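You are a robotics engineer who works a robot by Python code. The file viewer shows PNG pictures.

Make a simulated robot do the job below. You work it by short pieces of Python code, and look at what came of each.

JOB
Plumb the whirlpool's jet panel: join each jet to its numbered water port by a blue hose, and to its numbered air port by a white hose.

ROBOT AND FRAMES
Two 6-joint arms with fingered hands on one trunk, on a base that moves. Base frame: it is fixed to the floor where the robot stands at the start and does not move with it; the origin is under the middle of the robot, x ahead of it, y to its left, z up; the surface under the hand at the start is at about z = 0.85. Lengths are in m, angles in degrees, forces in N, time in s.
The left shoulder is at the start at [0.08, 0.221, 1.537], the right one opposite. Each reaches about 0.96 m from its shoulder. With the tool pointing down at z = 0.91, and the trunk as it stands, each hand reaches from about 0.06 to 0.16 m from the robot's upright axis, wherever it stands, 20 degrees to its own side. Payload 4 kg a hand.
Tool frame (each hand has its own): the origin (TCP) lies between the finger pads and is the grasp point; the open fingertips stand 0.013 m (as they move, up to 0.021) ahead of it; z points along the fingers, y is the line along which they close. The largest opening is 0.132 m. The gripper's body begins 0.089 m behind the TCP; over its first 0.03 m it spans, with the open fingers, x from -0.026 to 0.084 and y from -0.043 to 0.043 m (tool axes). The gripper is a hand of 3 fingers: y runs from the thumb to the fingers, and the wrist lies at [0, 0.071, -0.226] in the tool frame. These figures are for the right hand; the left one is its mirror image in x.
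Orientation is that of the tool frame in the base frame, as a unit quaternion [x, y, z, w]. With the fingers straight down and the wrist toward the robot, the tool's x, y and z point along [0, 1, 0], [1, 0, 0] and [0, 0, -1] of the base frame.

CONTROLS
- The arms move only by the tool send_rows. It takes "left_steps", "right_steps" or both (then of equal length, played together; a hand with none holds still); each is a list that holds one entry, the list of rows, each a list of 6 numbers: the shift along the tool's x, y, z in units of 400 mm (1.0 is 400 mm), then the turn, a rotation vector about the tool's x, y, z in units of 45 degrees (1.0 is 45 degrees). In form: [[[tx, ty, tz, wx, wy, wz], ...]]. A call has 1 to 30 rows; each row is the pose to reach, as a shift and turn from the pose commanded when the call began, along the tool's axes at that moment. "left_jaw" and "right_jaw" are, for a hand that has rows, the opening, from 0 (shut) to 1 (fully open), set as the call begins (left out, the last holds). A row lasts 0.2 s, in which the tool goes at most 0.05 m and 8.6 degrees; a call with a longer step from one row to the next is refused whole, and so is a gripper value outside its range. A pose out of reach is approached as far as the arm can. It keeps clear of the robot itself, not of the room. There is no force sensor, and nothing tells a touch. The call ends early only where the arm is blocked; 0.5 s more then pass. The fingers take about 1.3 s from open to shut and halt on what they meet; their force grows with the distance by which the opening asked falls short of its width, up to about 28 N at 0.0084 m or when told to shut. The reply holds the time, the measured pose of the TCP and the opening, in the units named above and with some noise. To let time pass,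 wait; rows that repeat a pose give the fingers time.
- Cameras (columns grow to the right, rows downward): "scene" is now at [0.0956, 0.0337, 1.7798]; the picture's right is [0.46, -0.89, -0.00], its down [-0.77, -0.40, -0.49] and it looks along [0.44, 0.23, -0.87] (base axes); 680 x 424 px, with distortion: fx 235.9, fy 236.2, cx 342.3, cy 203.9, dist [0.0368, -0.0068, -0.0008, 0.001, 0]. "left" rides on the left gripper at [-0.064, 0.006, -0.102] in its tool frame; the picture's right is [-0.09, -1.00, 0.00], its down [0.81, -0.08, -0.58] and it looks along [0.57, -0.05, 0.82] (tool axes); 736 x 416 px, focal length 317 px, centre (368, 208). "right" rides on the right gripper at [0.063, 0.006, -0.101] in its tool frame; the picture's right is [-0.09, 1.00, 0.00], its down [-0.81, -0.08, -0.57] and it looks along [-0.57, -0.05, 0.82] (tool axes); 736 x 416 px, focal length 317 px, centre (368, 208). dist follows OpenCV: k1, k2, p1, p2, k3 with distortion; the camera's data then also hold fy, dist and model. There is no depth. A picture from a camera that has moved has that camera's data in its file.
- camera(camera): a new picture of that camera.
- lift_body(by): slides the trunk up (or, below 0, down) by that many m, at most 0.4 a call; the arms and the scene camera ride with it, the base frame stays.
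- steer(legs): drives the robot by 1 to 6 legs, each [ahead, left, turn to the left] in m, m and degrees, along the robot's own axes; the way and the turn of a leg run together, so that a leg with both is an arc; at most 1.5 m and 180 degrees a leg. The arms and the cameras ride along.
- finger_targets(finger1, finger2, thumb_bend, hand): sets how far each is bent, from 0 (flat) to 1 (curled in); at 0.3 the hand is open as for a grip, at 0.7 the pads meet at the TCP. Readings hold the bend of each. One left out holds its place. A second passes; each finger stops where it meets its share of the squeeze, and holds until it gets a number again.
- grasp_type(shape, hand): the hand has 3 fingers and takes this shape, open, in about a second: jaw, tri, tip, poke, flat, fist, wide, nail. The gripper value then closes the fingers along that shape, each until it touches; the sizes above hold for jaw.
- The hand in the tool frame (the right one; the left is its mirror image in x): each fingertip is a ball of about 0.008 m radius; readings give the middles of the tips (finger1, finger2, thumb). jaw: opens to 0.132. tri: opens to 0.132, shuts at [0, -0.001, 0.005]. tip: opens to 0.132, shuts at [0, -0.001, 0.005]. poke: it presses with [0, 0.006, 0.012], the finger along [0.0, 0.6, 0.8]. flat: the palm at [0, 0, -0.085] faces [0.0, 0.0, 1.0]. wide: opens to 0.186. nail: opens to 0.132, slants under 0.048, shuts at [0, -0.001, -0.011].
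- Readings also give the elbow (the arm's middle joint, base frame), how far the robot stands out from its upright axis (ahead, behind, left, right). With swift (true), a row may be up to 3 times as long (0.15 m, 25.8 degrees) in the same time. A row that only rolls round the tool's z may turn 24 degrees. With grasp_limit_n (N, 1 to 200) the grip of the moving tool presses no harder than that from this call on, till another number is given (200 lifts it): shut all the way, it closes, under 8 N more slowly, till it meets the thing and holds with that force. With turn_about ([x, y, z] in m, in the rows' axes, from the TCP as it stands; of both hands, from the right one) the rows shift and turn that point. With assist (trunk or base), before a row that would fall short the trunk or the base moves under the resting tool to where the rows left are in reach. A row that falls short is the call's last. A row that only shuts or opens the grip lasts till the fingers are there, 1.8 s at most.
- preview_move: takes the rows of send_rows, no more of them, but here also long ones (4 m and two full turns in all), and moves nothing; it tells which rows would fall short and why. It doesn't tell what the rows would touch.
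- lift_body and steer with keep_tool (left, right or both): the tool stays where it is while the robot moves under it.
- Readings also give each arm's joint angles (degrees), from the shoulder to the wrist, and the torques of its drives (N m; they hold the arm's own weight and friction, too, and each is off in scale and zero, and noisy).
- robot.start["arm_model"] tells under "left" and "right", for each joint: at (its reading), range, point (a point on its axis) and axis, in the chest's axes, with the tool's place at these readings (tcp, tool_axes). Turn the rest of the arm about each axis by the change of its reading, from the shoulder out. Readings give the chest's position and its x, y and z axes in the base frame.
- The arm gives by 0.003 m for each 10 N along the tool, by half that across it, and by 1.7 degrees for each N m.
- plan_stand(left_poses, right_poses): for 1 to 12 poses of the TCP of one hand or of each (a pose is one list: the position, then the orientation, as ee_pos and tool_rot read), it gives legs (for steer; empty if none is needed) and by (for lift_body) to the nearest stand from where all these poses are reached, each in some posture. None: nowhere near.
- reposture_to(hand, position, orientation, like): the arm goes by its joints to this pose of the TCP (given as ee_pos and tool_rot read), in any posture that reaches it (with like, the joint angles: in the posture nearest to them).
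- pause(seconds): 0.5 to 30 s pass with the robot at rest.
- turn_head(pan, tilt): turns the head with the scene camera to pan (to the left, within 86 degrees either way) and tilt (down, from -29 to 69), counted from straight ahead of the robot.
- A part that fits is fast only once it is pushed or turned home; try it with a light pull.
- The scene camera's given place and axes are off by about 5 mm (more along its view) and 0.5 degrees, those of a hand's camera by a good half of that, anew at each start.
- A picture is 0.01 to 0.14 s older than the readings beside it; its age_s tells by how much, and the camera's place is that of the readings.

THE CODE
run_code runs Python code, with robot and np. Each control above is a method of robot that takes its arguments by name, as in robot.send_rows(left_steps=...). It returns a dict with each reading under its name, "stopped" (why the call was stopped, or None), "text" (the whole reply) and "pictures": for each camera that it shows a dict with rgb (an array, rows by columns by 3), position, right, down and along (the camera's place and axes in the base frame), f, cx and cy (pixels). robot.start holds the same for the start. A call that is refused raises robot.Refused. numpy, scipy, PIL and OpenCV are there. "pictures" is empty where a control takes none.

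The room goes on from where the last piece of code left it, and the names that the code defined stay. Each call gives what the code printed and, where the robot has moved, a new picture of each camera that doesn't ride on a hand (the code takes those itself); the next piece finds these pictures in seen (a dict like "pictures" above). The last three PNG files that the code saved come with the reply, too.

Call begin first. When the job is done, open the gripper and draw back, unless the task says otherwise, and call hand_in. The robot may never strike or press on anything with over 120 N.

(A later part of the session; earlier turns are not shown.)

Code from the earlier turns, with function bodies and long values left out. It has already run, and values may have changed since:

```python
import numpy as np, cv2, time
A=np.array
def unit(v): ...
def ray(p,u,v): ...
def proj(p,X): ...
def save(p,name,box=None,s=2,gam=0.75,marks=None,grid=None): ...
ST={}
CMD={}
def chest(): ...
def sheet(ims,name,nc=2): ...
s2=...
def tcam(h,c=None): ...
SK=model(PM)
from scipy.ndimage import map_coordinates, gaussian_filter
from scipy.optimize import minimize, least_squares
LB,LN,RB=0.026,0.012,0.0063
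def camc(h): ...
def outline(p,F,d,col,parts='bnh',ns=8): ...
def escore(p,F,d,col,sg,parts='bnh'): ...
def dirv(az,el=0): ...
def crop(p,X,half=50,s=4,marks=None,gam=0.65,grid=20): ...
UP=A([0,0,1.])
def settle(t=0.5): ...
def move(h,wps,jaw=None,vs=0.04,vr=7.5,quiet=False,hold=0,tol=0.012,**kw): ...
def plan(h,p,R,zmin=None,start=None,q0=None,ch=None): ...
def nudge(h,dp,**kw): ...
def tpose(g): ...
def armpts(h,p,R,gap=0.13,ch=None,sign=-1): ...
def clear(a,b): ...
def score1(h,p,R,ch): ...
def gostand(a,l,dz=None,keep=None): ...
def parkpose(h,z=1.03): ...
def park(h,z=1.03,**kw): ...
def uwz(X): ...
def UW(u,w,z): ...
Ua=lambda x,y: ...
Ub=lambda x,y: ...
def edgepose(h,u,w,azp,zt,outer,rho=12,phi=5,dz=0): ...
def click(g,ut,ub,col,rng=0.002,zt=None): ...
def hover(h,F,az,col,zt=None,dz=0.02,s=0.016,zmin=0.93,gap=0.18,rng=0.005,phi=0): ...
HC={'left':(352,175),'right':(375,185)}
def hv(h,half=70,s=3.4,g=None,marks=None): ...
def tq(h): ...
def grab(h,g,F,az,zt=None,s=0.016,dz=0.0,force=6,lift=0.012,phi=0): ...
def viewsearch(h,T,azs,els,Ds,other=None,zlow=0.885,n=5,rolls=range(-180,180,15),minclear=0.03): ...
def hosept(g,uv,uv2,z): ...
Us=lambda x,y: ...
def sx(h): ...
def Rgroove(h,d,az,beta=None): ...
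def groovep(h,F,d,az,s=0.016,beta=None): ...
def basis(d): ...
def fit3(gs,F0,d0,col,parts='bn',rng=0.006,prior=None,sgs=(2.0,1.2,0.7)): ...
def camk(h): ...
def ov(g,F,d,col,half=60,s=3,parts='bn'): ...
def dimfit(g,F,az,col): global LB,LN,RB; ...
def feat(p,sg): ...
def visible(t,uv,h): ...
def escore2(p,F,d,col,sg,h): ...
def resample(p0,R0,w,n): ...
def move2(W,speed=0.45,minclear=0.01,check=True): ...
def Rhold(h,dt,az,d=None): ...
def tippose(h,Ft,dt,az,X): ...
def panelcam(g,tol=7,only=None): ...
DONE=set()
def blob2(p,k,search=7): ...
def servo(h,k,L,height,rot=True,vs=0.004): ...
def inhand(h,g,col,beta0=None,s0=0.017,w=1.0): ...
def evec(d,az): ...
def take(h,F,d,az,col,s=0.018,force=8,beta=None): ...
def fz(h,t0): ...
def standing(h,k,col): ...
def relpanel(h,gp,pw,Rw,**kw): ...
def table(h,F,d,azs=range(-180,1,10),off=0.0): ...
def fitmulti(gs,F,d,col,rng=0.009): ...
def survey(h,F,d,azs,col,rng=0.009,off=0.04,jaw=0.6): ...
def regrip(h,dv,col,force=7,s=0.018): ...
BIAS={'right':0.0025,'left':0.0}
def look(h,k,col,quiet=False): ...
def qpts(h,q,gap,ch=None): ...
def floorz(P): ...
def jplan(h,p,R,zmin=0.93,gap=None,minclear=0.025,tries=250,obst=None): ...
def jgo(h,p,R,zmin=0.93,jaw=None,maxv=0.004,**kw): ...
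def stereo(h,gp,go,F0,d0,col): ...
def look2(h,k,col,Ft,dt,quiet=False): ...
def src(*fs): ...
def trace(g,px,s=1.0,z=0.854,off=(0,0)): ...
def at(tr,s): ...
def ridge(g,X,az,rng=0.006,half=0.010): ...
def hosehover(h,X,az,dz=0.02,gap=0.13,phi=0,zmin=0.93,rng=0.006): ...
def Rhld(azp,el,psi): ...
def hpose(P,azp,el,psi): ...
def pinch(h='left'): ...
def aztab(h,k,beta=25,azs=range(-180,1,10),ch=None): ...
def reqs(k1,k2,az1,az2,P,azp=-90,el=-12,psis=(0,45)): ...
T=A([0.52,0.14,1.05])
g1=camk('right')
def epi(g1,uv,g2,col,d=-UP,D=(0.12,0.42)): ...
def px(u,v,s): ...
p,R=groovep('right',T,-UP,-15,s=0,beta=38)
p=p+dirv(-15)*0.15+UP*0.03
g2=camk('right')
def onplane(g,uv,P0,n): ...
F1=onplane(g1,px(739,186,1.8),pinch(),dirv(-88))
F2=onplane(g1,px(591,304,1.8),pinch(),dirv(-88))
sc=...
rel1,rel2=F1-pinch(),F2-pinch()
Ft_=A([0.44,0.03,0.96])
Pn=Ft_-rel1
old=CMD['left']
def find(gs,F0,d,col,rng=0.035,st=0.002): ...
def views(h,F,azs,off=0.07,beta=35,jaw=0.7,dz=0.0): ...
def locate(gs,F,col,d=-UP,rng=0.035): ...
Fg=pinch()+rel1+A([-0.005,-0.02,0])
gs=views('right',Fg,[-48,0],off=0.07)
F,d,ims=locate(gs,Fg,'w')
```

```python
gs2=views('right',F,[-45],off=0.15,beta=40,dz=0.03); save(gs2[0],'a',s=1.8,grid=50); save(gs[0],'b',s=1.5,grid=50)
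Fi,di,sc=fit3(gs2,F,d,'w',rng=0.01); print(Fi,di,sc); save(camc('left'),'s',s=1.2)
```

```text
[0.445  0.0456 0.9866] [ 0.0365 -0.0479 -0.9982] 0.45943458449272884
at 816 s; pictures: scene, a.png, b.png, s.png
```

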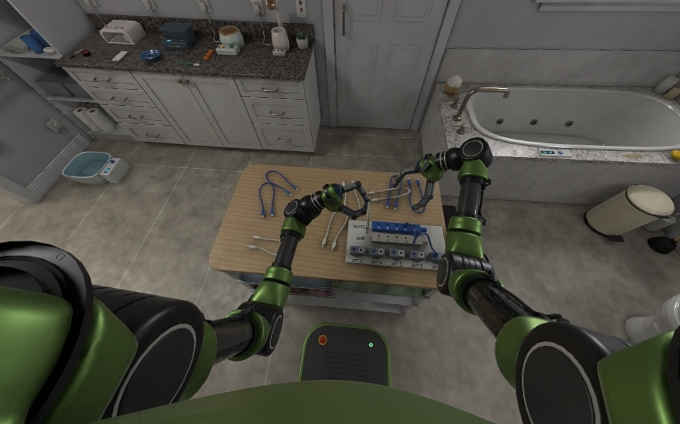

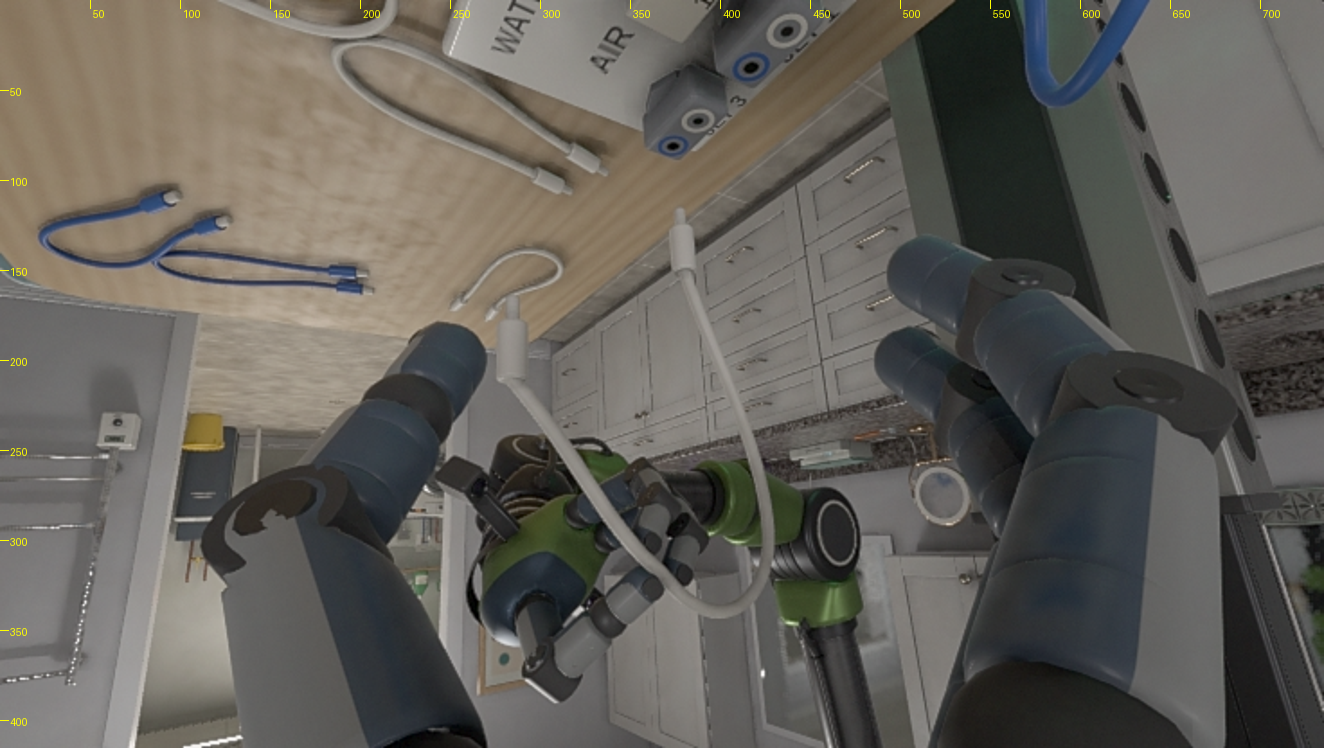

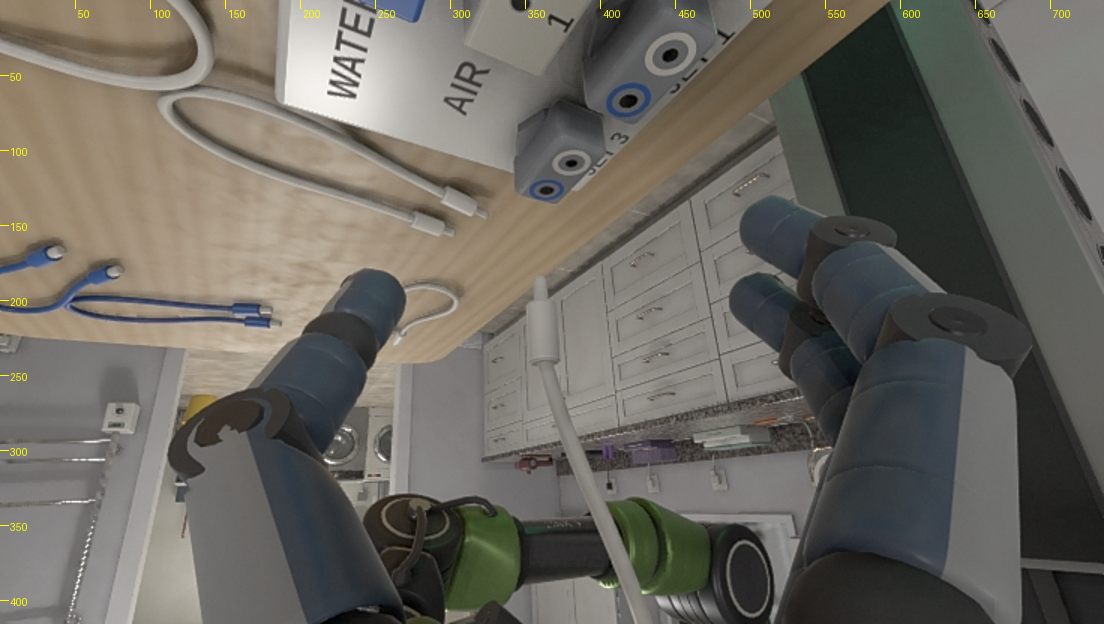

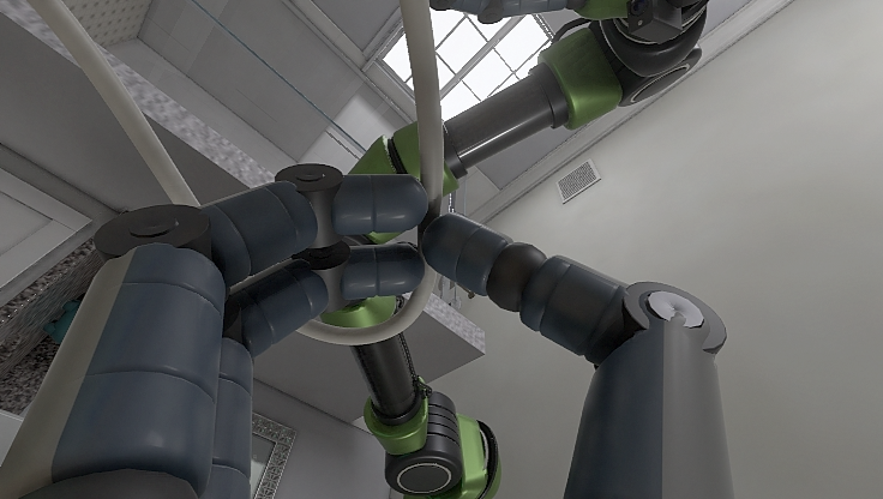

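```python
h='right'; AZ=-42
move(h,CMD[h],jaw=0.3,hold=3,quiet=True)
p,R=groovep(h,F,d,AZ,s=0.018,beta=33); move2({h:(p+evec(d,AZ)*0.045+UP*0.01,R)},speed=0.6); settle(1.0)
Ft,dt,ims=take(h,F,d,AZ,'w',s=0.018,force=7,beta=33); sheet(ims,'a',2)
```

```text
take: shift [-0.   0.6 -0. ] depth diff 1.6 sc 0.38
[[0.0117, 0.0089, 0.0048], [-0.0119, 0.0078, 0.0061], [0.0004, -0.0106, 0.0047]] 0.0033
inhand Ft [ 5.7  0.8 21.6] dt [ 0.32 -0.04  0.95] beta 18.7 s 18.1 sc 0.44
at 829 s; pictures: scene, a.png
```

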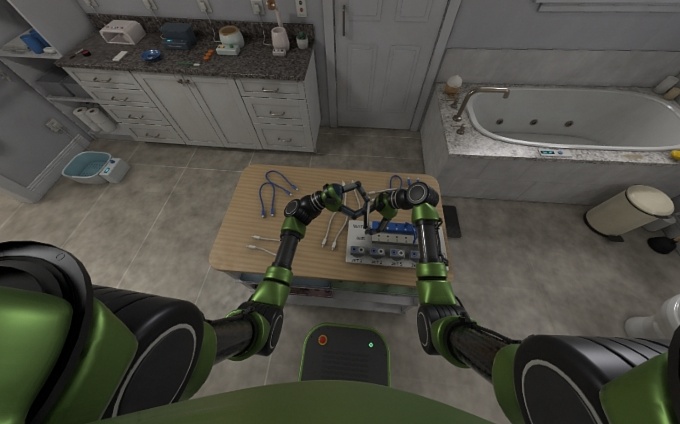

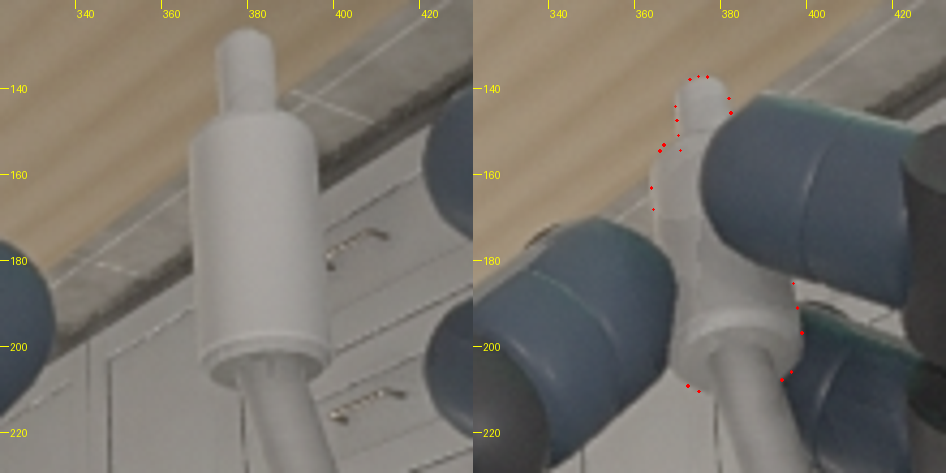

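```python
def inhand(h,g,col,beta0=None,s0=0.017,w=1.0):
    t=dict(g); t.update(tcam(h)); bs=[4,12,20,28] if beta0 is None else [beta0]
    def un(x):
        b=x[0]*.02; d=unit([sx(h)*np.sin(b),x[1]*.02,np.cos(b)]); M=A([x[4]/1000,x[2]/1000,0.0044]); return M+d*(s0+x[3]/1000),d
    def f(x,sg): return -escore2(t,*un(x),col,sg,h)+w*0.01*(x[4]/1.0)**2
    G=sorted([(f(x,1.5),x) for x in [A([np.radians(b)/.02,ty,y0,s,0.]) for b in bs for y0 in np.arange(-2,5.1,1) for s in np.arange(-6,6.1,1.5) for ty in(-5,0,4)]],key=lambda t:t[0])
    best=None
    for _,x in G[:5]:
        for sg in(1.2,.7):
            r=minimize(f,x,args=(sg,),method='Nelder-Mead',options=dict(initial_simplex=np.vstack([x,x+np.diag([2,2,.5,.6,.4])]),xatol=.05,fatol=2e-4)); x=r.x
        if best is None or r.fun<best.fun: best=r
    F,d=un(best.x); return F,d,t,best
def look(h,k,col,beta0=None):
    g=camc(h); gp,o,e=panelcam(g); Ft,dt,t,b=inhand(h,g,col,beta0=beta0,s0=0.018)
    tp,tR=tpose(gp); Fb=Ft+unit(t['position']-(Ft+dt*LN))*BIAS[h]
    F=tp+tR.apply(Fb); d=tR.apply(dt); tip=F+d*LN; uv=outline(t,Ft,dt,col,'bn')[0]
    print('%s n=%d%s'%(k,len(o),'' if k in dict(o) else ' (target unseen)'),'tip',((tip-SK[k])*1000).round(1),'tilt',np.degrees(d[:2]).round(1),'beta %.1f'%np.degrees(np.arctan2(sx(h)*dt[0],dt[2])),'Ft',(Ft*1000).round(1),'sc %.2f'%-b.fun)
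    mk=np.r_[uv[visible(t,uv,h)],[proj(gp,SK[k])]]
    return dict(gp=gp,Ft=Fb,dt=dt,tip=tip,d=d,F=F,im=crop(t,(HC[h][0],150),60,3.7,mk))
k='J1w'
pr=tippose(h,Ft,dt,AZ,SK[k]+UP*0.018); pl=hpose([0.455,0.035,1.11],-88,0,40)
print(score1(h,*pr,chest()),score1('left',*pl,chest()),clear(armpts('left',*pl,0.0),armpts(h,*pr,0.003)),np.linalg.norm(A([0.455,0.035,1.11])-SK[k]-UP*0.038))
move2({h:pr,'left':pl},speed=0.3); settle(1.0)
L=look(h,k,'w'); ims=[L['im']]; servo(h,k,L,0.006); L=look(h,k,'w'); ims.append(L['im']); sheet(ims,'a',2)
```

```text
23.892556438557364 28.139874150655487 0.030096085460422462 0.1875742489761593
J1w n=5 tip [-1.6 -1.7 19.8] tilt [-1.6  0.4] beta 17.7 Ft [ 5.4  1.  21.7] sc 0.50
J1w n=3 tip [-3.9  3.4 -0.5] tilt [-8.2  4.3] beta 8.6 Ft [ 3.7  0.7 29.3] sc 0.55
at 834 s; pictures: scene, a.png
```

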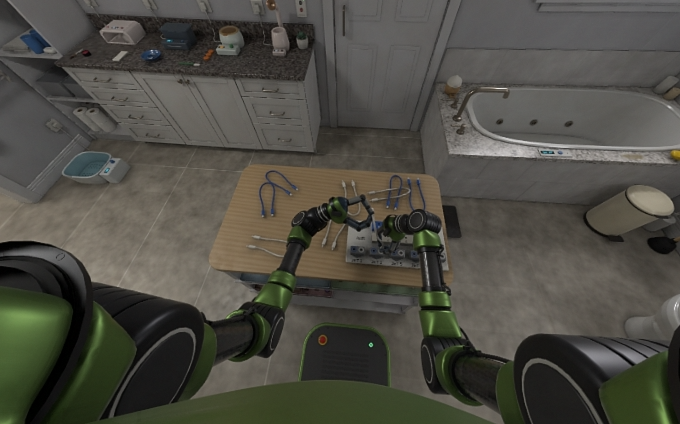

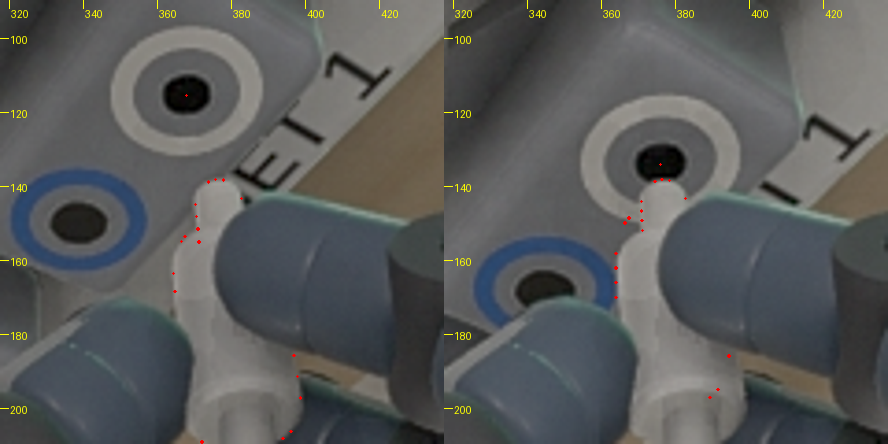

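```python
def track(h,g,col,Ft,dt):
    t=dict(g); t.update(tcam(h)); b0=np.arctan2(sx(h)*dt[0],dt[2]); ty=dt[1]/np.hypot(dt[0],dt[2]); s0=(Ft[2]-.0044)/dt[2]; M0=Ft-dt*s0
    def un(x):
        b=b0+x[0]*.02; d=unit([sx(h)*np.sin(b),ty+x[1]*.02,np.cos(b)]); return M0+A([0,x[2]/1000,0])+d*(s0+x[3]/1000),d
    def f(x,sg): return -escore2(t,*un(x),col,sg,h)+0.0006*(x[0]**2+x[1]**2)+0.003*(x[2]**2+x[3]**2)
    x=np.zeros(4)
    for sg in(1.2,.7):
        r=minimize(f,x,args=(sg,),method='Nelder-Mead',options=dict(initial_simplex=np.vstack([x,x+np.diag([1.5,1.5,.4,.5])]),xatol=.05,fatol=2e-4)); x=r.x
    return (*un(x),t,r)
IH={}
def look(h,k,col,fit=True):
    g=camc(h); gp,o,e=panelcam(g)
    if fit: Ft,dt,t,b=track(h,g,col,*IH[h]); IH[h]=(Ft,dt); sc=-b.fun
    else: Ft,dt=IH[h]; t=dict(g); t.update(tcam(h)); sc=0
    tp,tR=tpose(gp); Fb=Ft+unit(t['position']-(Ft+dt*LN))*BIAS[h]
    F=tp+tR.apply(Fb); d=tR.apply(dt); tip=F+d*LN; uv=outline(t,Ft,dt,col,'bn')[0]
    print('%s n=%d%s'%(k,len(o),'' if k in dict(o) else ' (target unseen)'),'tip',((tip-SK[k])*1000).round(1),'tilt',np.degrees(d[:2]).round(1),'beta %.1f'%np.degrees(np.arctan2(sx(h)*dt[0],dt[2])),'Ft',(Ft*1000).round(1),'sc %.2f'%sc)
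    mk=np.r_[uv[visible(t,uv,h)],[proj(gp,SK[k])]]
    return dict(gp=gp,Ft=Fb,dt=dt,tip=tip,d=d,F=F,im=crop(t,(HC[h][0],150),45,4.9,mk))
IH[h]=(Ft,dt)
L=look(h,k,'w'); ims=[L['im']]
servo(h,k,L,0.003); t0=tq(h); L=look(h,k,'w'); ims.append(L['im']); z0=(L['tip']-SK[k])[2]
for i in range(4):
    nudge(h,[0,0,-0.002],vs=0.002,quiet=True); settle(); f=fz(h,t0); print('height %.1f'%(z0*1000-2*(i+1)),'fz %.1f'%f)
    ims.append(look(h,k,'w',fit=False)['im'])
    if f>2.8: break
sheet(ims,'a',3)
```

```text
J1w n=3 tip [ 0.8 -0.3  6.3] tilt [ 0.1 -0.4] beta 18.0 Ft [ 5.5  1.  21.5] sc 0.54
J1w n=2 (target unseen) tip [ 0.5 -0.   2.9] tilt [-1.3 -0.7] beta 17.1 Ft [ 5.2  0.7 21.5] sc 0.54
height 0.9 fz -1.3
J1w n=2 (target unseen) tip [-0.3  0.1  0.3] tilt [-1.3 -0.6] beta 17.1 Ft [ 5.2  0.7 21.5] sc 0.00
height -1.1 fz 1.1
J1w n=0 (target unseen) tip [ 1.9 -1.8 -2.7] tilt [-1.1 -0.5] beta 17.1 Ft [ 5.2  0.7 21.5] sc 0.00
height -3.1 fz 3.6
J1w n=0 (target unseen) tip [ 2.8 -0.5 -4.3] tilt [-1.  -0.6] beta 17.1 Ft [ 5.2  0.7 21.5] sc 0.00
at 839 s; pictures: scene, a.png
```

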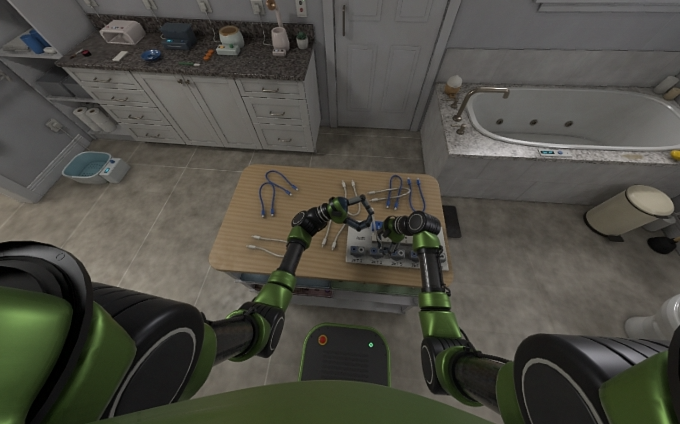

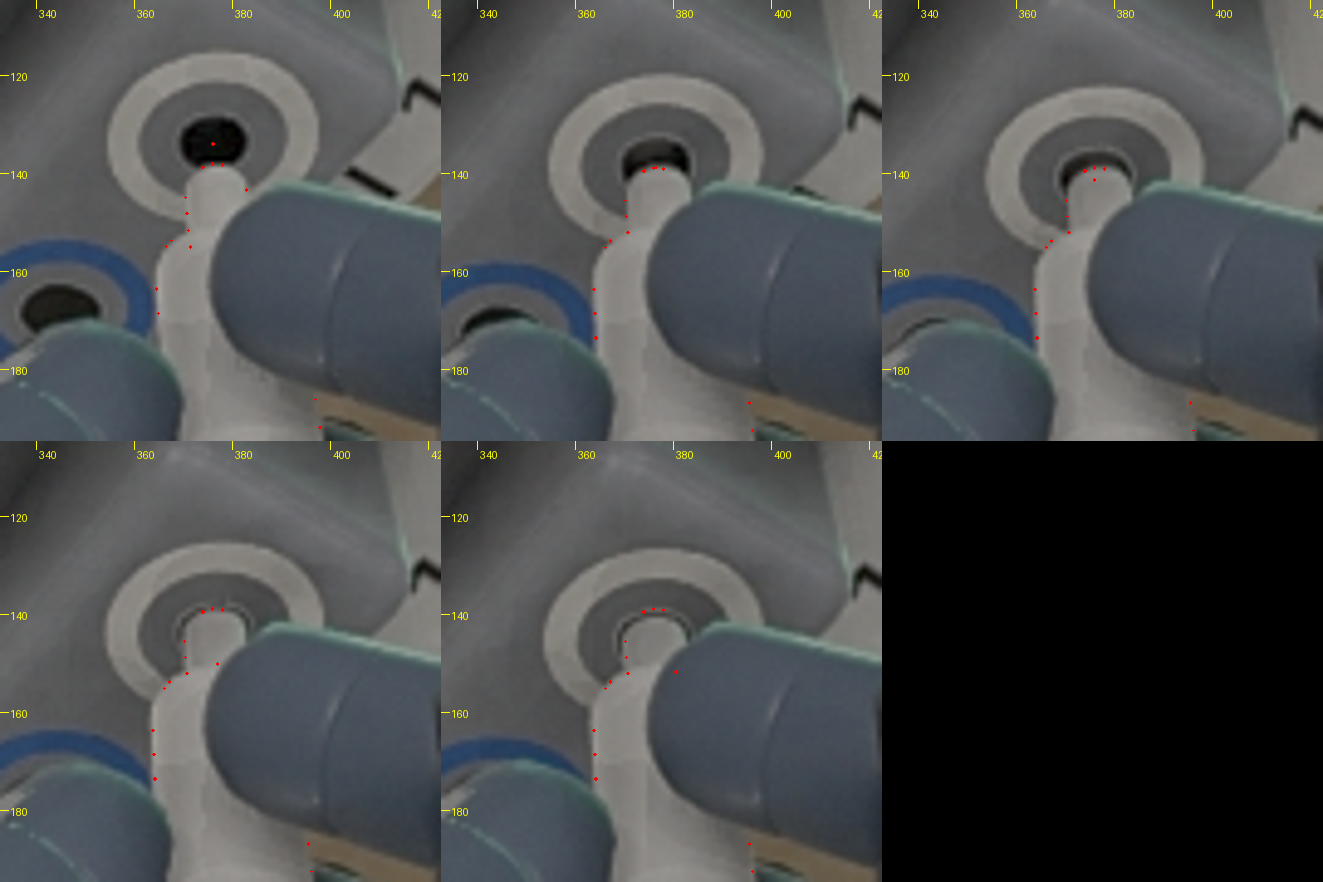

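```python
def hc(h,half=45,s=4.9): return crop(camc(h),(HC[h][0],160),half,s)
def pushhome(h,t0,n=7,st=0.0025,fmax=17,sq=14):
    ims=[]
    move(h,CMD[h],jaw=0,hold=4,grasp_limit_n=sq,quiet=True); settle(); fs=[]
    for i in range(n):
        nudge(h,[0,0,-st],vs=0.002,quiet=True); settle(); f=fz(h,t0); fs.append(round(f,1)); ims.append(hc(h))
        if f>fmax: break
    print('push forces',fs,ST[h+'_fingertips']); return ims,f
nudge(h,[0,0,-0.002],vs=0.002,quiet=True); settle(); print(fz(h,t0)); ims=[hc(h)]
i2,f=pushhome(h,t0); sheet(ims+i2,'a',4)
```

```text
3.6175857881000177
push forces [4.3, 6.4, 9.1, 10.5, 9.2, 13.1, 15.5] [[0.0119, 0.009, 0.0056], [-0.0123, 0.0064, 0.0053], [0.0004, -0.0098, 0.0022]]
at 850 s; pictures: scene, a.png
```

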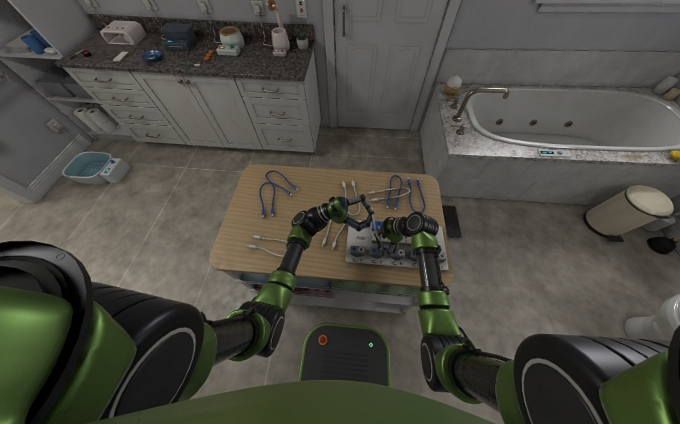

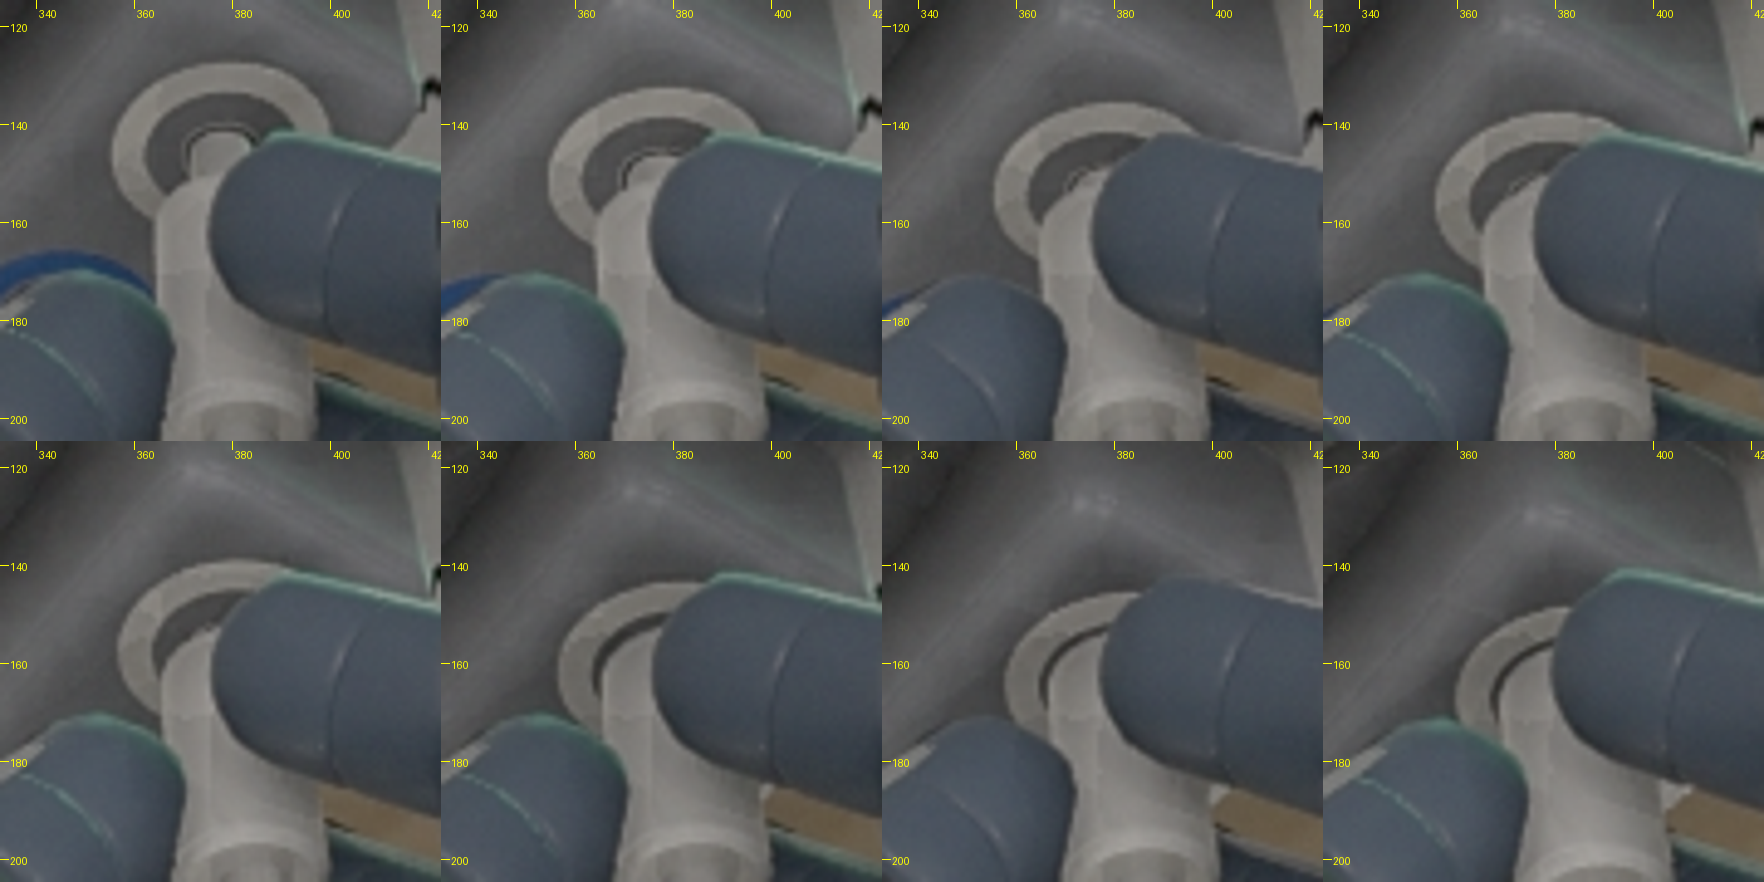

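```python
def letgo(h,k,col,t0,jaw=0.24,back=0.028):
    f=fz(h,t0); nudge(h,[0,0,max(0,f-1)*0.00042],vs=0.003,quiet=True); settle(); f2=fz(h,t0)
    move(h,CMD[h],jaw=jaw,hold=5,quiet=True,grasp_limit_n=200); settle(); i1=hc(h)
    e=CMD[h][1].apply([sx(h),0,0]); e[2]=0; e=unit(e)
    nudge(h,e*back*0.6+UP*back*0.8,vs=0.008,quiet=True); settle()
    S=standing(h,k,col); print('force before opening %.1f'%f2); return S,[i1,S['im']]
S,ims=letgo(h,k,'w',t0); sheet([i.resize((473,473)) for i in ims],'a',2)
```

```text
standing J1w n=6 gap -0.0 mm tilt [-2.7  0.7] off [0.  0.1] sc 0.52
force before opening 5.7
at 856 s; pictures: scene, a.png
```

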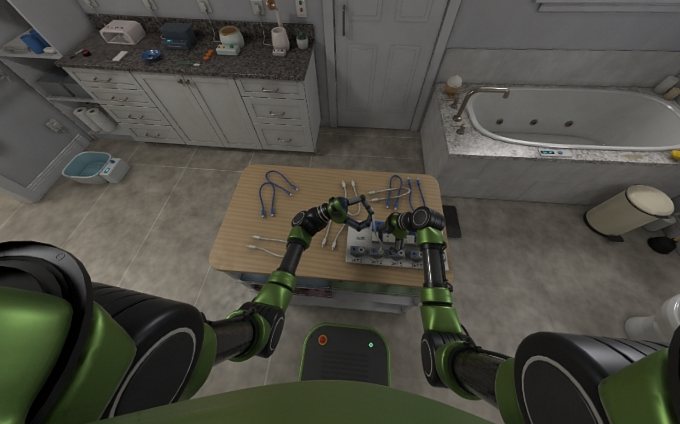

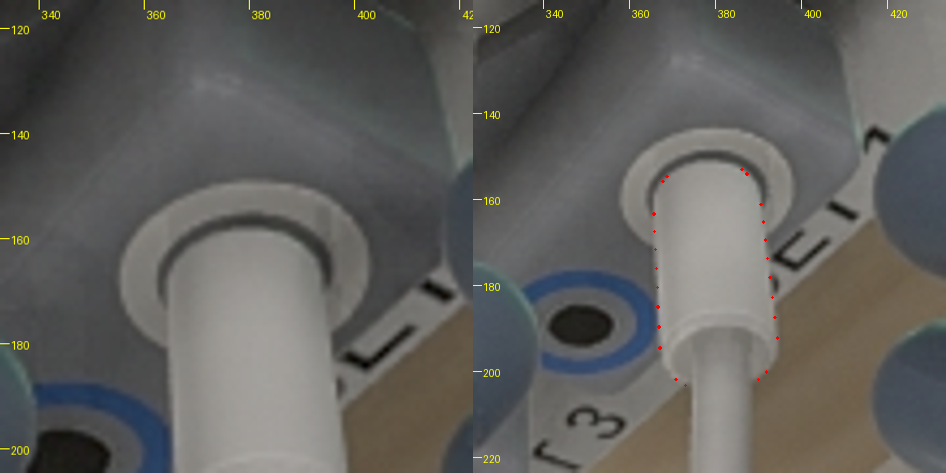

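```python
DONE.add('J1w')
R0=CMD[h][1]; print(CMD[h][0])
move2({h:[(A([0.475,-0.075,1.03]),R0),(A([0.56,-0.10,1.10]),R0)]},speed=0.6)
Fg=pinch()+A([0.08,-0.012,-0.09])
gs=views(h,Fg,[-50,-5],off=0.07,jaw=0.6)
F,d,ims=locate(gs,Fg,'w'); sheet(ims,'a',2); save(gs[0],'b',s=1.5,grid=50); print(F-pinch()); table(h,F,d,range(-70,21,10))
```

```text
[ 0.4391 -0.0358  0.9358]
Traceback (most recent call last):
  File "code145", line 6, in <module>
    gs=views(h,Fg,[-50,-5],off=0.07,jaw=0.6)
  File "code138", line 14, in views
    sc,w,mm,mj,q,_=plan(h,P,R); move2({h:w},speed=0.9); settle(0.7); gs.append(camk(h))
                                ~~~~~^^^^^^^^^^^^^^^^^
Exception: no path right: margin -99 step 0
at 862 s; pictures: scene
```

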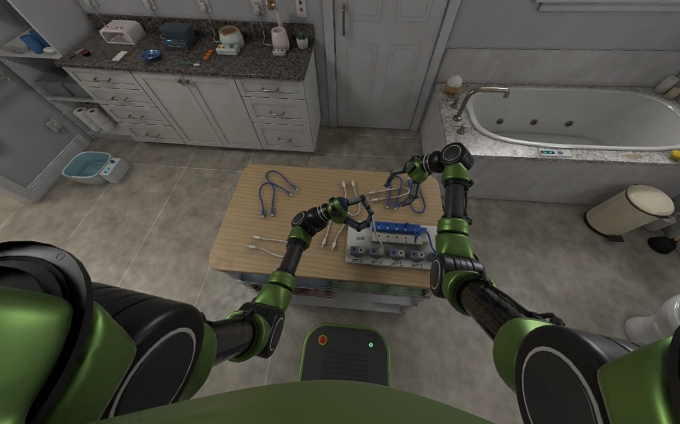

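```python
def viewpose(h,F,a,off,beta,dz=0):
    best=None; o='left' if h=='right' else 'right'; Ot=armpts(o,*CMD[o],0.0)
    for da in(0,-5,5,-10,10,-15,15,-20,20):
        for b in(beta,beta-10,beta-20):
            p,R=groovep(h,F,-UP,a+da,beta=b); P=p+dirv(a+da)*off+UP*(dz+off*np.tan(np.radians(59-b)))
            m=score1(h,P,R,chest()); cl=clear(Ot,armpts(h,P,R,0.08)); v=min(m,6)*10+min(cl,0.025)*3000-abs(da)-abs(b-beta)*0.4
            if best is None or v>best[0]: best=(v,P,R,a+da,b,m)
    return best[1:]
def views(h,F,azs,off=0.07,beta=35,jaw=0.6,dz=0.0):
    gs=[]
    if abs(ST[h+'_finger_gap']-jaw*0.132)>0.006: move(h,CMD[h],jaw=jaw,hold=2,quiet=True,grasp_limit_n=200)
    for a in azs:
        P,R,a,b,m=viewpose(h,F,a,off,beta,dz); print('view az',a,'beta',b,'margin %.0f'%m)
        sc,w,mm,mj,q,_=plan(h,P,R); move2({h:w},speed=0.9); settle(0.7); gs.append(camk(h))
    return gs
gs=[camk(h)]+views(h,Fg,[-5],off=0.07,jaw=0.6)
F,d,ims=locate(gs,Fg,'w'); sheet(ims,'a',2); save(gs[0],'b',s=1.5,grid=50); print(F-pinch()); table(h,F,d,range(-70,21,10))
```

```text
view az -5 beta 25 margin 14
   views [[-4.4, 3.2, -1.8], [7.0, -0.6, 3.8]] [np.float64(0.5), np.float64(0.57)]
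locate [0.528  0.0439 1.0075] [-0.0318  0.0146 -0.9994] 0.45
[ 0.073   0.0089 -0.1025]
az      -70  -60  -50  -40  -30  -20  -10    0   10   20
marg     -5    0    8   17   25   21   16   12    8    5
clear    21   28   36   44   52   50   44   35   25   17
marg     -5    4   13   21   27   23   11    0  -99  -99
clear    51   62   72   80   87   86   76   66   55   42
at 865 s; pictures: scene, a.png, b.png
```

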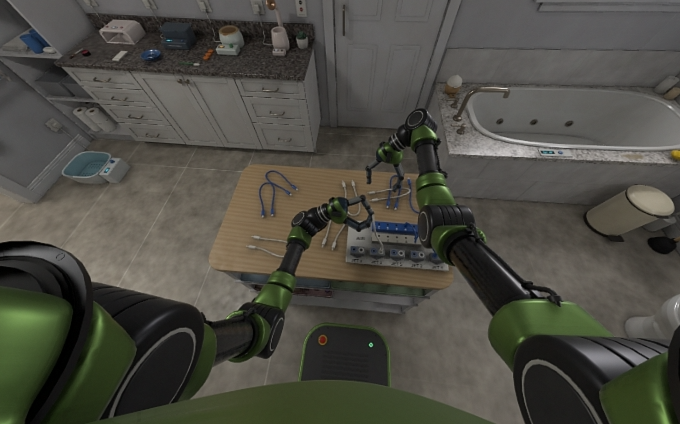

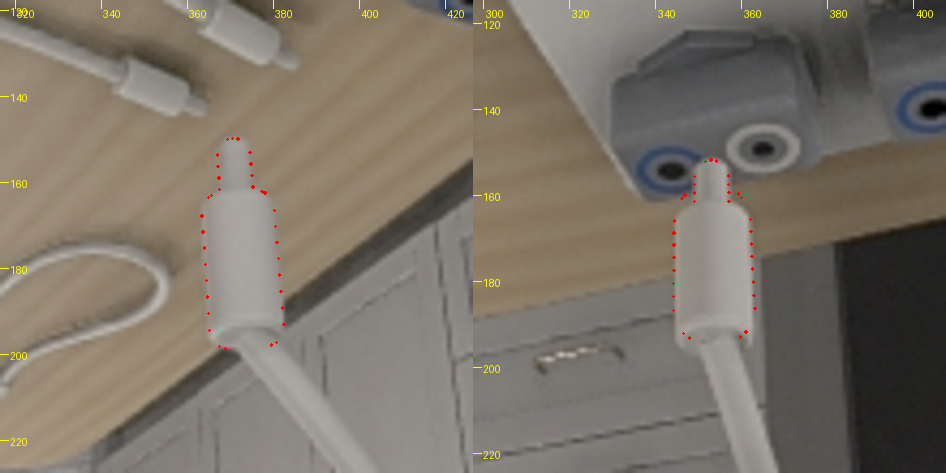

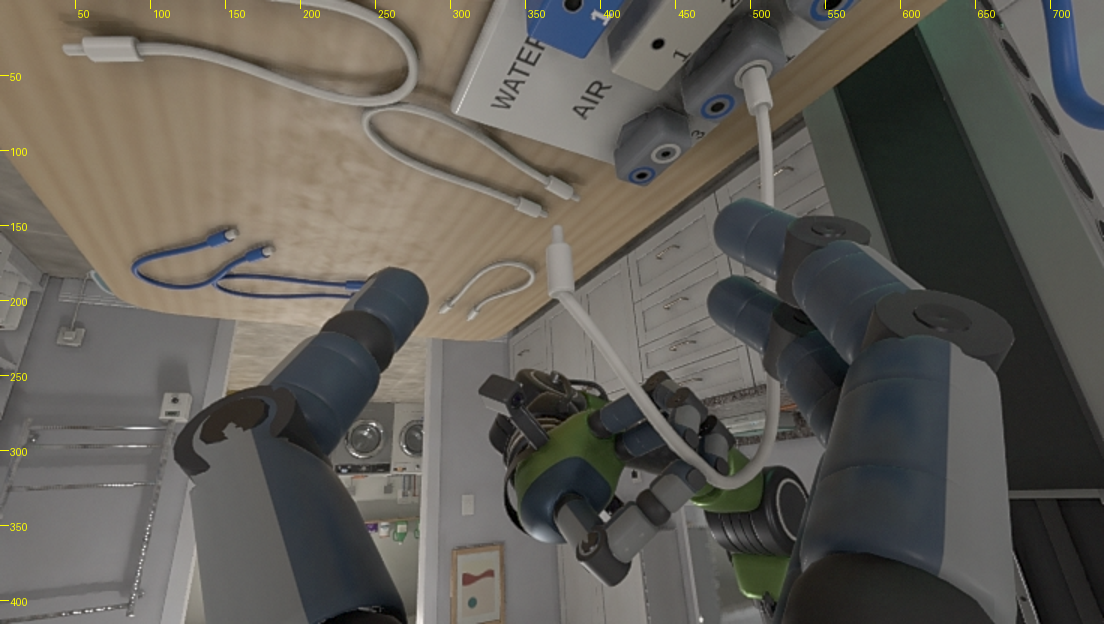

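```python
def take2(h,F,d,AZ,col,beta,s=0.018,force=7):
    move(h,CMD[h],jaw=0.3,hold=2,quiet=True,grasp_limit_n=200)
    p,R=groovep(h,F,d,AZ,s=s,beta=beta); move2({h:(p+evec(d,AZ)*0.045+UP*0.01,R)},speed=0.7); settle(0.7)
    Ft,dt,ims=take(h,F,d,AZ,col,s=s,force=force,beta=beta); IH[h]=(Ft,dt); return ims
AZ=-32
ims=take2(h,F,d,AZ,'w',24); sheet(ims,'a',2)
```

```text
take: shift [-1.8  1.2  0.3] depth diff 6.4 sc 0.42
[[0.0116, 0.0047, 0.005], [-0.0118, 0.0095, 0.0057], [0.0003, -0.0107, 0.0041]] 0.0011
inhand Ft [ 4.9  1.6 19.4] dt [ 0.3  -0.01  0.95] beta 17.7 s 15.8 sc 0.44
at 878 s; pictures: scene, a.png
```

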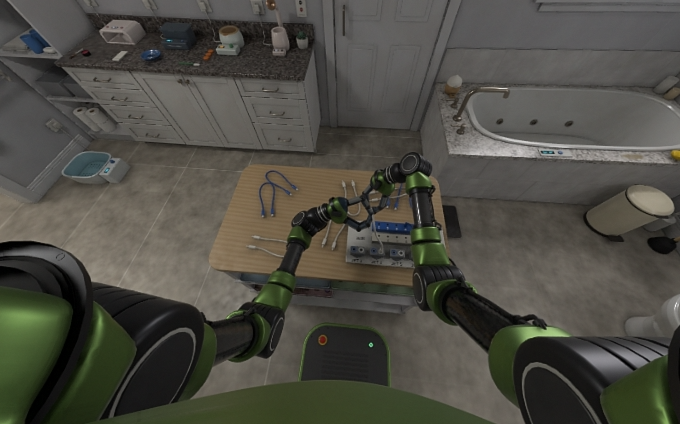

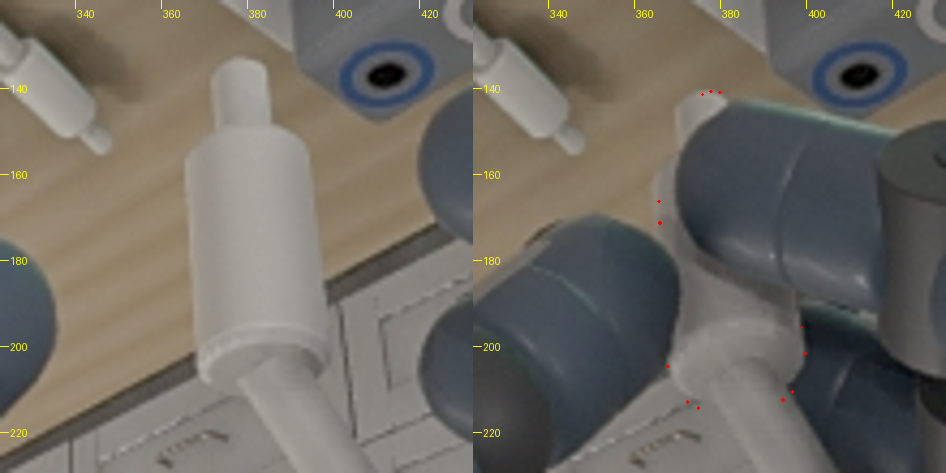

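```python
def asym(h):
    t=A(ST[h+'_fingertips']); i=0 if t[0][0]*sx(h)>0 else 1; return t[i][1]-t[1-i][1]   # camera-side finger minus the other
def take(h,F,d,az,col,s=0.018,force=8,beta=None):
    p,R=groovep(h,F,d,az,s=s,beta=beta); e=evec(d,az)
    move(h,(p+e*0.03,R),jaw=0.27,hold=2,quiet=True,grasp_limit_n=200)
    move(h,(p+e*0.012,R),vs=0.008,quiet=True); settle(); g=camk(h)
    Fi,di,sc=fit3([g],F,d,col,rng=0.003,sgs=(1.2,.7)); r=unit(Fi-g['position']); df=(Fi-F)@r
    F2=Fi-r*df+r*np.clip((df-0.0018)*0.7,-0.005,0.005)
    print('take: shift',((F2-F)*1000).round(1),'depth diff %.1f'%(df*1000),'sc %.2f'%sc)
    p,R=groovep(h,F2,d,az,s=s,beta=beta); move(h,(p,R),vs=0.006,quiet=True); settle(); ims=[crop(camc(h),(HC[h][0],175),55,4.3)]
    move(h,CMD[h],jaw=0,hold=8,grasp_limit_n=force,quiet=True); settle(); print(ST[h+'_fingertips'],'asym %.1f'%(asym(h)*1000))
    g=camc(h); Ft,dt,t,b=inhand(h,g,col,s0=s); uv=outline(t,Ft,dt,col,'bn')[0]
    print('inhand Ft',(Ft*1000).round(1),'dt',dt.round(2),'beta %.1f'%np.degrees(np.arctan2(abs(dt[0]),dt[2])),'s %.1f'%((Ft-[0,Ft[1],.0044])@dt*1000),'sc %.2f'%-b.fun)
    ims.append(crop(t,(HC[h][0],175),55,4.3,uv[visible(t,uv,h)]))
    return Ft,dt,ims
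def recentre(h,col,up=0.0):
    dv=CMD[h][1].apply([sx(h)*0.55*asym(h),0,0]); dv[2]=up
    Ft,dt,ims=regrip(h,dv,col); IH[h]=(Ft,dt); return ims
ims=recentre(h,'w',0.0005); sheet(ims,'a',2)
```

```text
[[0.0124, 0.0096, 0.0047], [-0.0126, 0.0071, 0.0048], [-0.0001, -0.0096, 0.0042]] 0.0021
inhand Ft [ 5.6  2.6 21.7] dt [ 0.31 -0.01  0.95] beta 18.2 s 18.1 sc 0.41
at 886 s; pictures: scene, a.png
```

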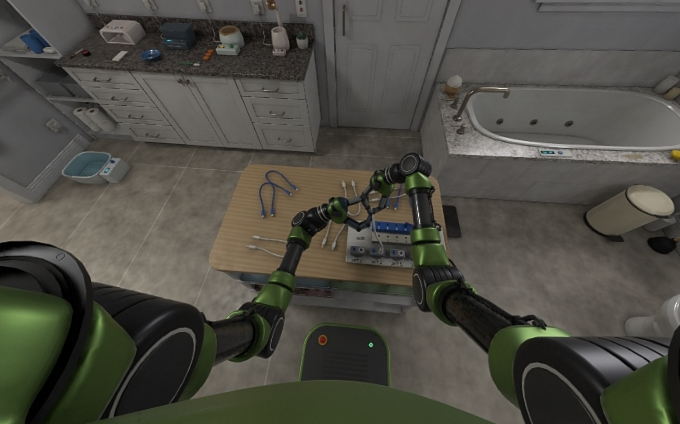

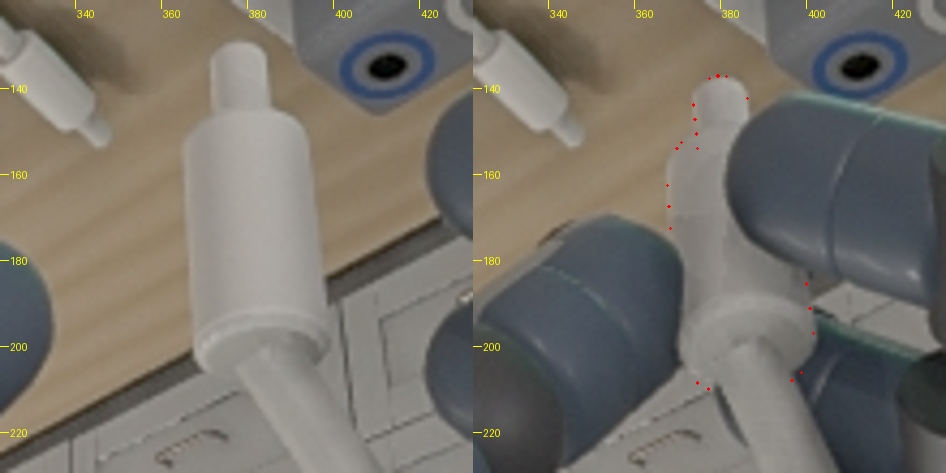

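```python
def recentre(h,col,up=0.0):
    dv=CMD[h][1].apply([sx(h)*0.36*asym(h),0,0]); dv[2]=up
    Ft,dt,ims=regrip(h,dv,col); IH[h]=(Ft,dt); return ims
def unhold(o='left',back=0.09,up=0.02):
    move(o,CMD[o],jaw=0.3,hold=4,quiet=True,grasp_limit_n=200)
    z=CMD[o][1].apply([0,0,1]); move2({o:[(CMD[o][0]-z*0.035,CMD[o][1]),(CMD[o][0]-z*back+UP*up,CMD[o][1])]},speed=0.35,check=False)
unhold()
k='A1'; AZ=-40
L=look(h,k,'w'); ims=[L['im']]
move2({h:[tippose(h,*IH[h],AZ,SK[k]+UP*0.05),tippose(h,*IH[h],AZ,SK[k]+UP*0.02)]},speed=0.35); settle(1.0)
L=look(h,k,'w'); ims.append(L['im']); servo(h,k,L,0.008); L=look(h,k,'w'); ims.append(L['im']); sheet(ims,'a',3); save(camc('left'),'b',s=1.2)
```

```text
A1 n=3 (target unseen) tip [ 32.6  57.4 100.5] tilt [-8.2  6.9] beta 15.3 Ft [ 4.9  2.7 22.4] sc 0.44
A1 n=6 tip [-0.7 -1.8 21.1] tilt [-1.8  1.2] beta 13.4 Ft [ 4.4  2.6 23. ] sc 0.38
A1 n=6 tip [ 0.4 -0.1  8. ] tilt [0.  0.2] beta 13.4 Ft [ 4.4  2.6 23.1] sc 0.47
at 895 s; pictures: scene, a.png, b.png
```

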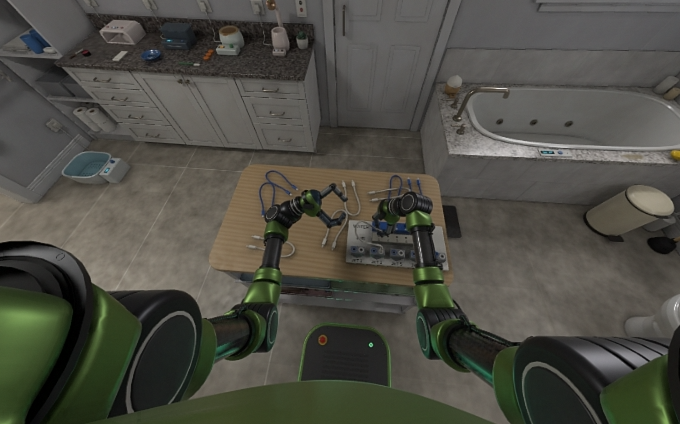

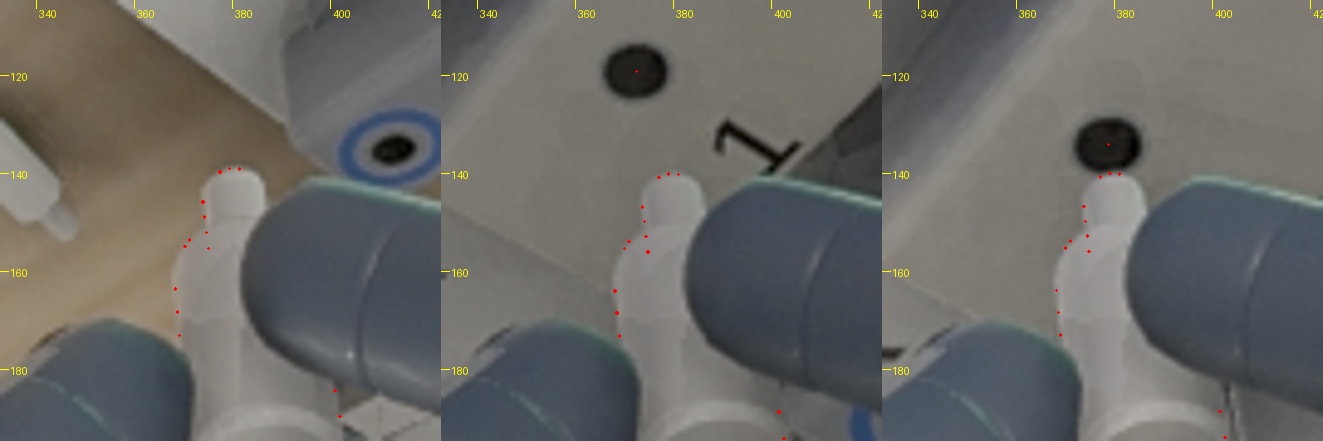

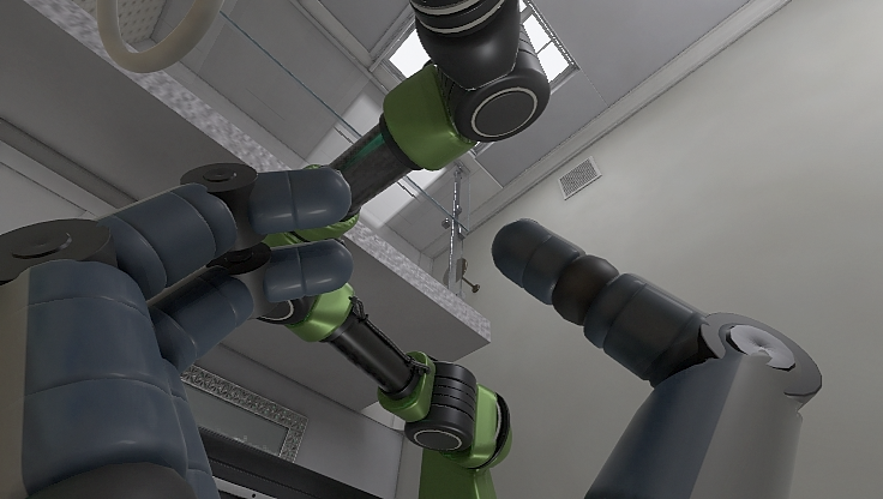

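```python
def descend(h,k,col,L,n=4,shift=(0,0,0)):
    servo(h,k,L,0.003,rot=False)
    if np.any(shift): nudge(h,shift,vs=0.002,quiet=True); settle()
    t0=tq(h); ims=[hc(h,35,6.3)]; fs=[]
    for i in range(n):
        nudge(h,[0,0,-0.002],vs=0.002,quiet=True); settle(); f=fz(h,t0); fs.append(round(f,1)); ims.append(hc(h,35,6.3))
        if f>3.2: break
    print('heights 1,-1,-3,-5: forces',fs); return t0,ims
t0,ims=descend(h,k,'w',L); sheet(ims,'a',3)
```

```text
heights 1,-1,-3,-5: forces [-2.2, -1.7, -0.1, 0.8]
at 901 s; pictures: scene, a.png
```

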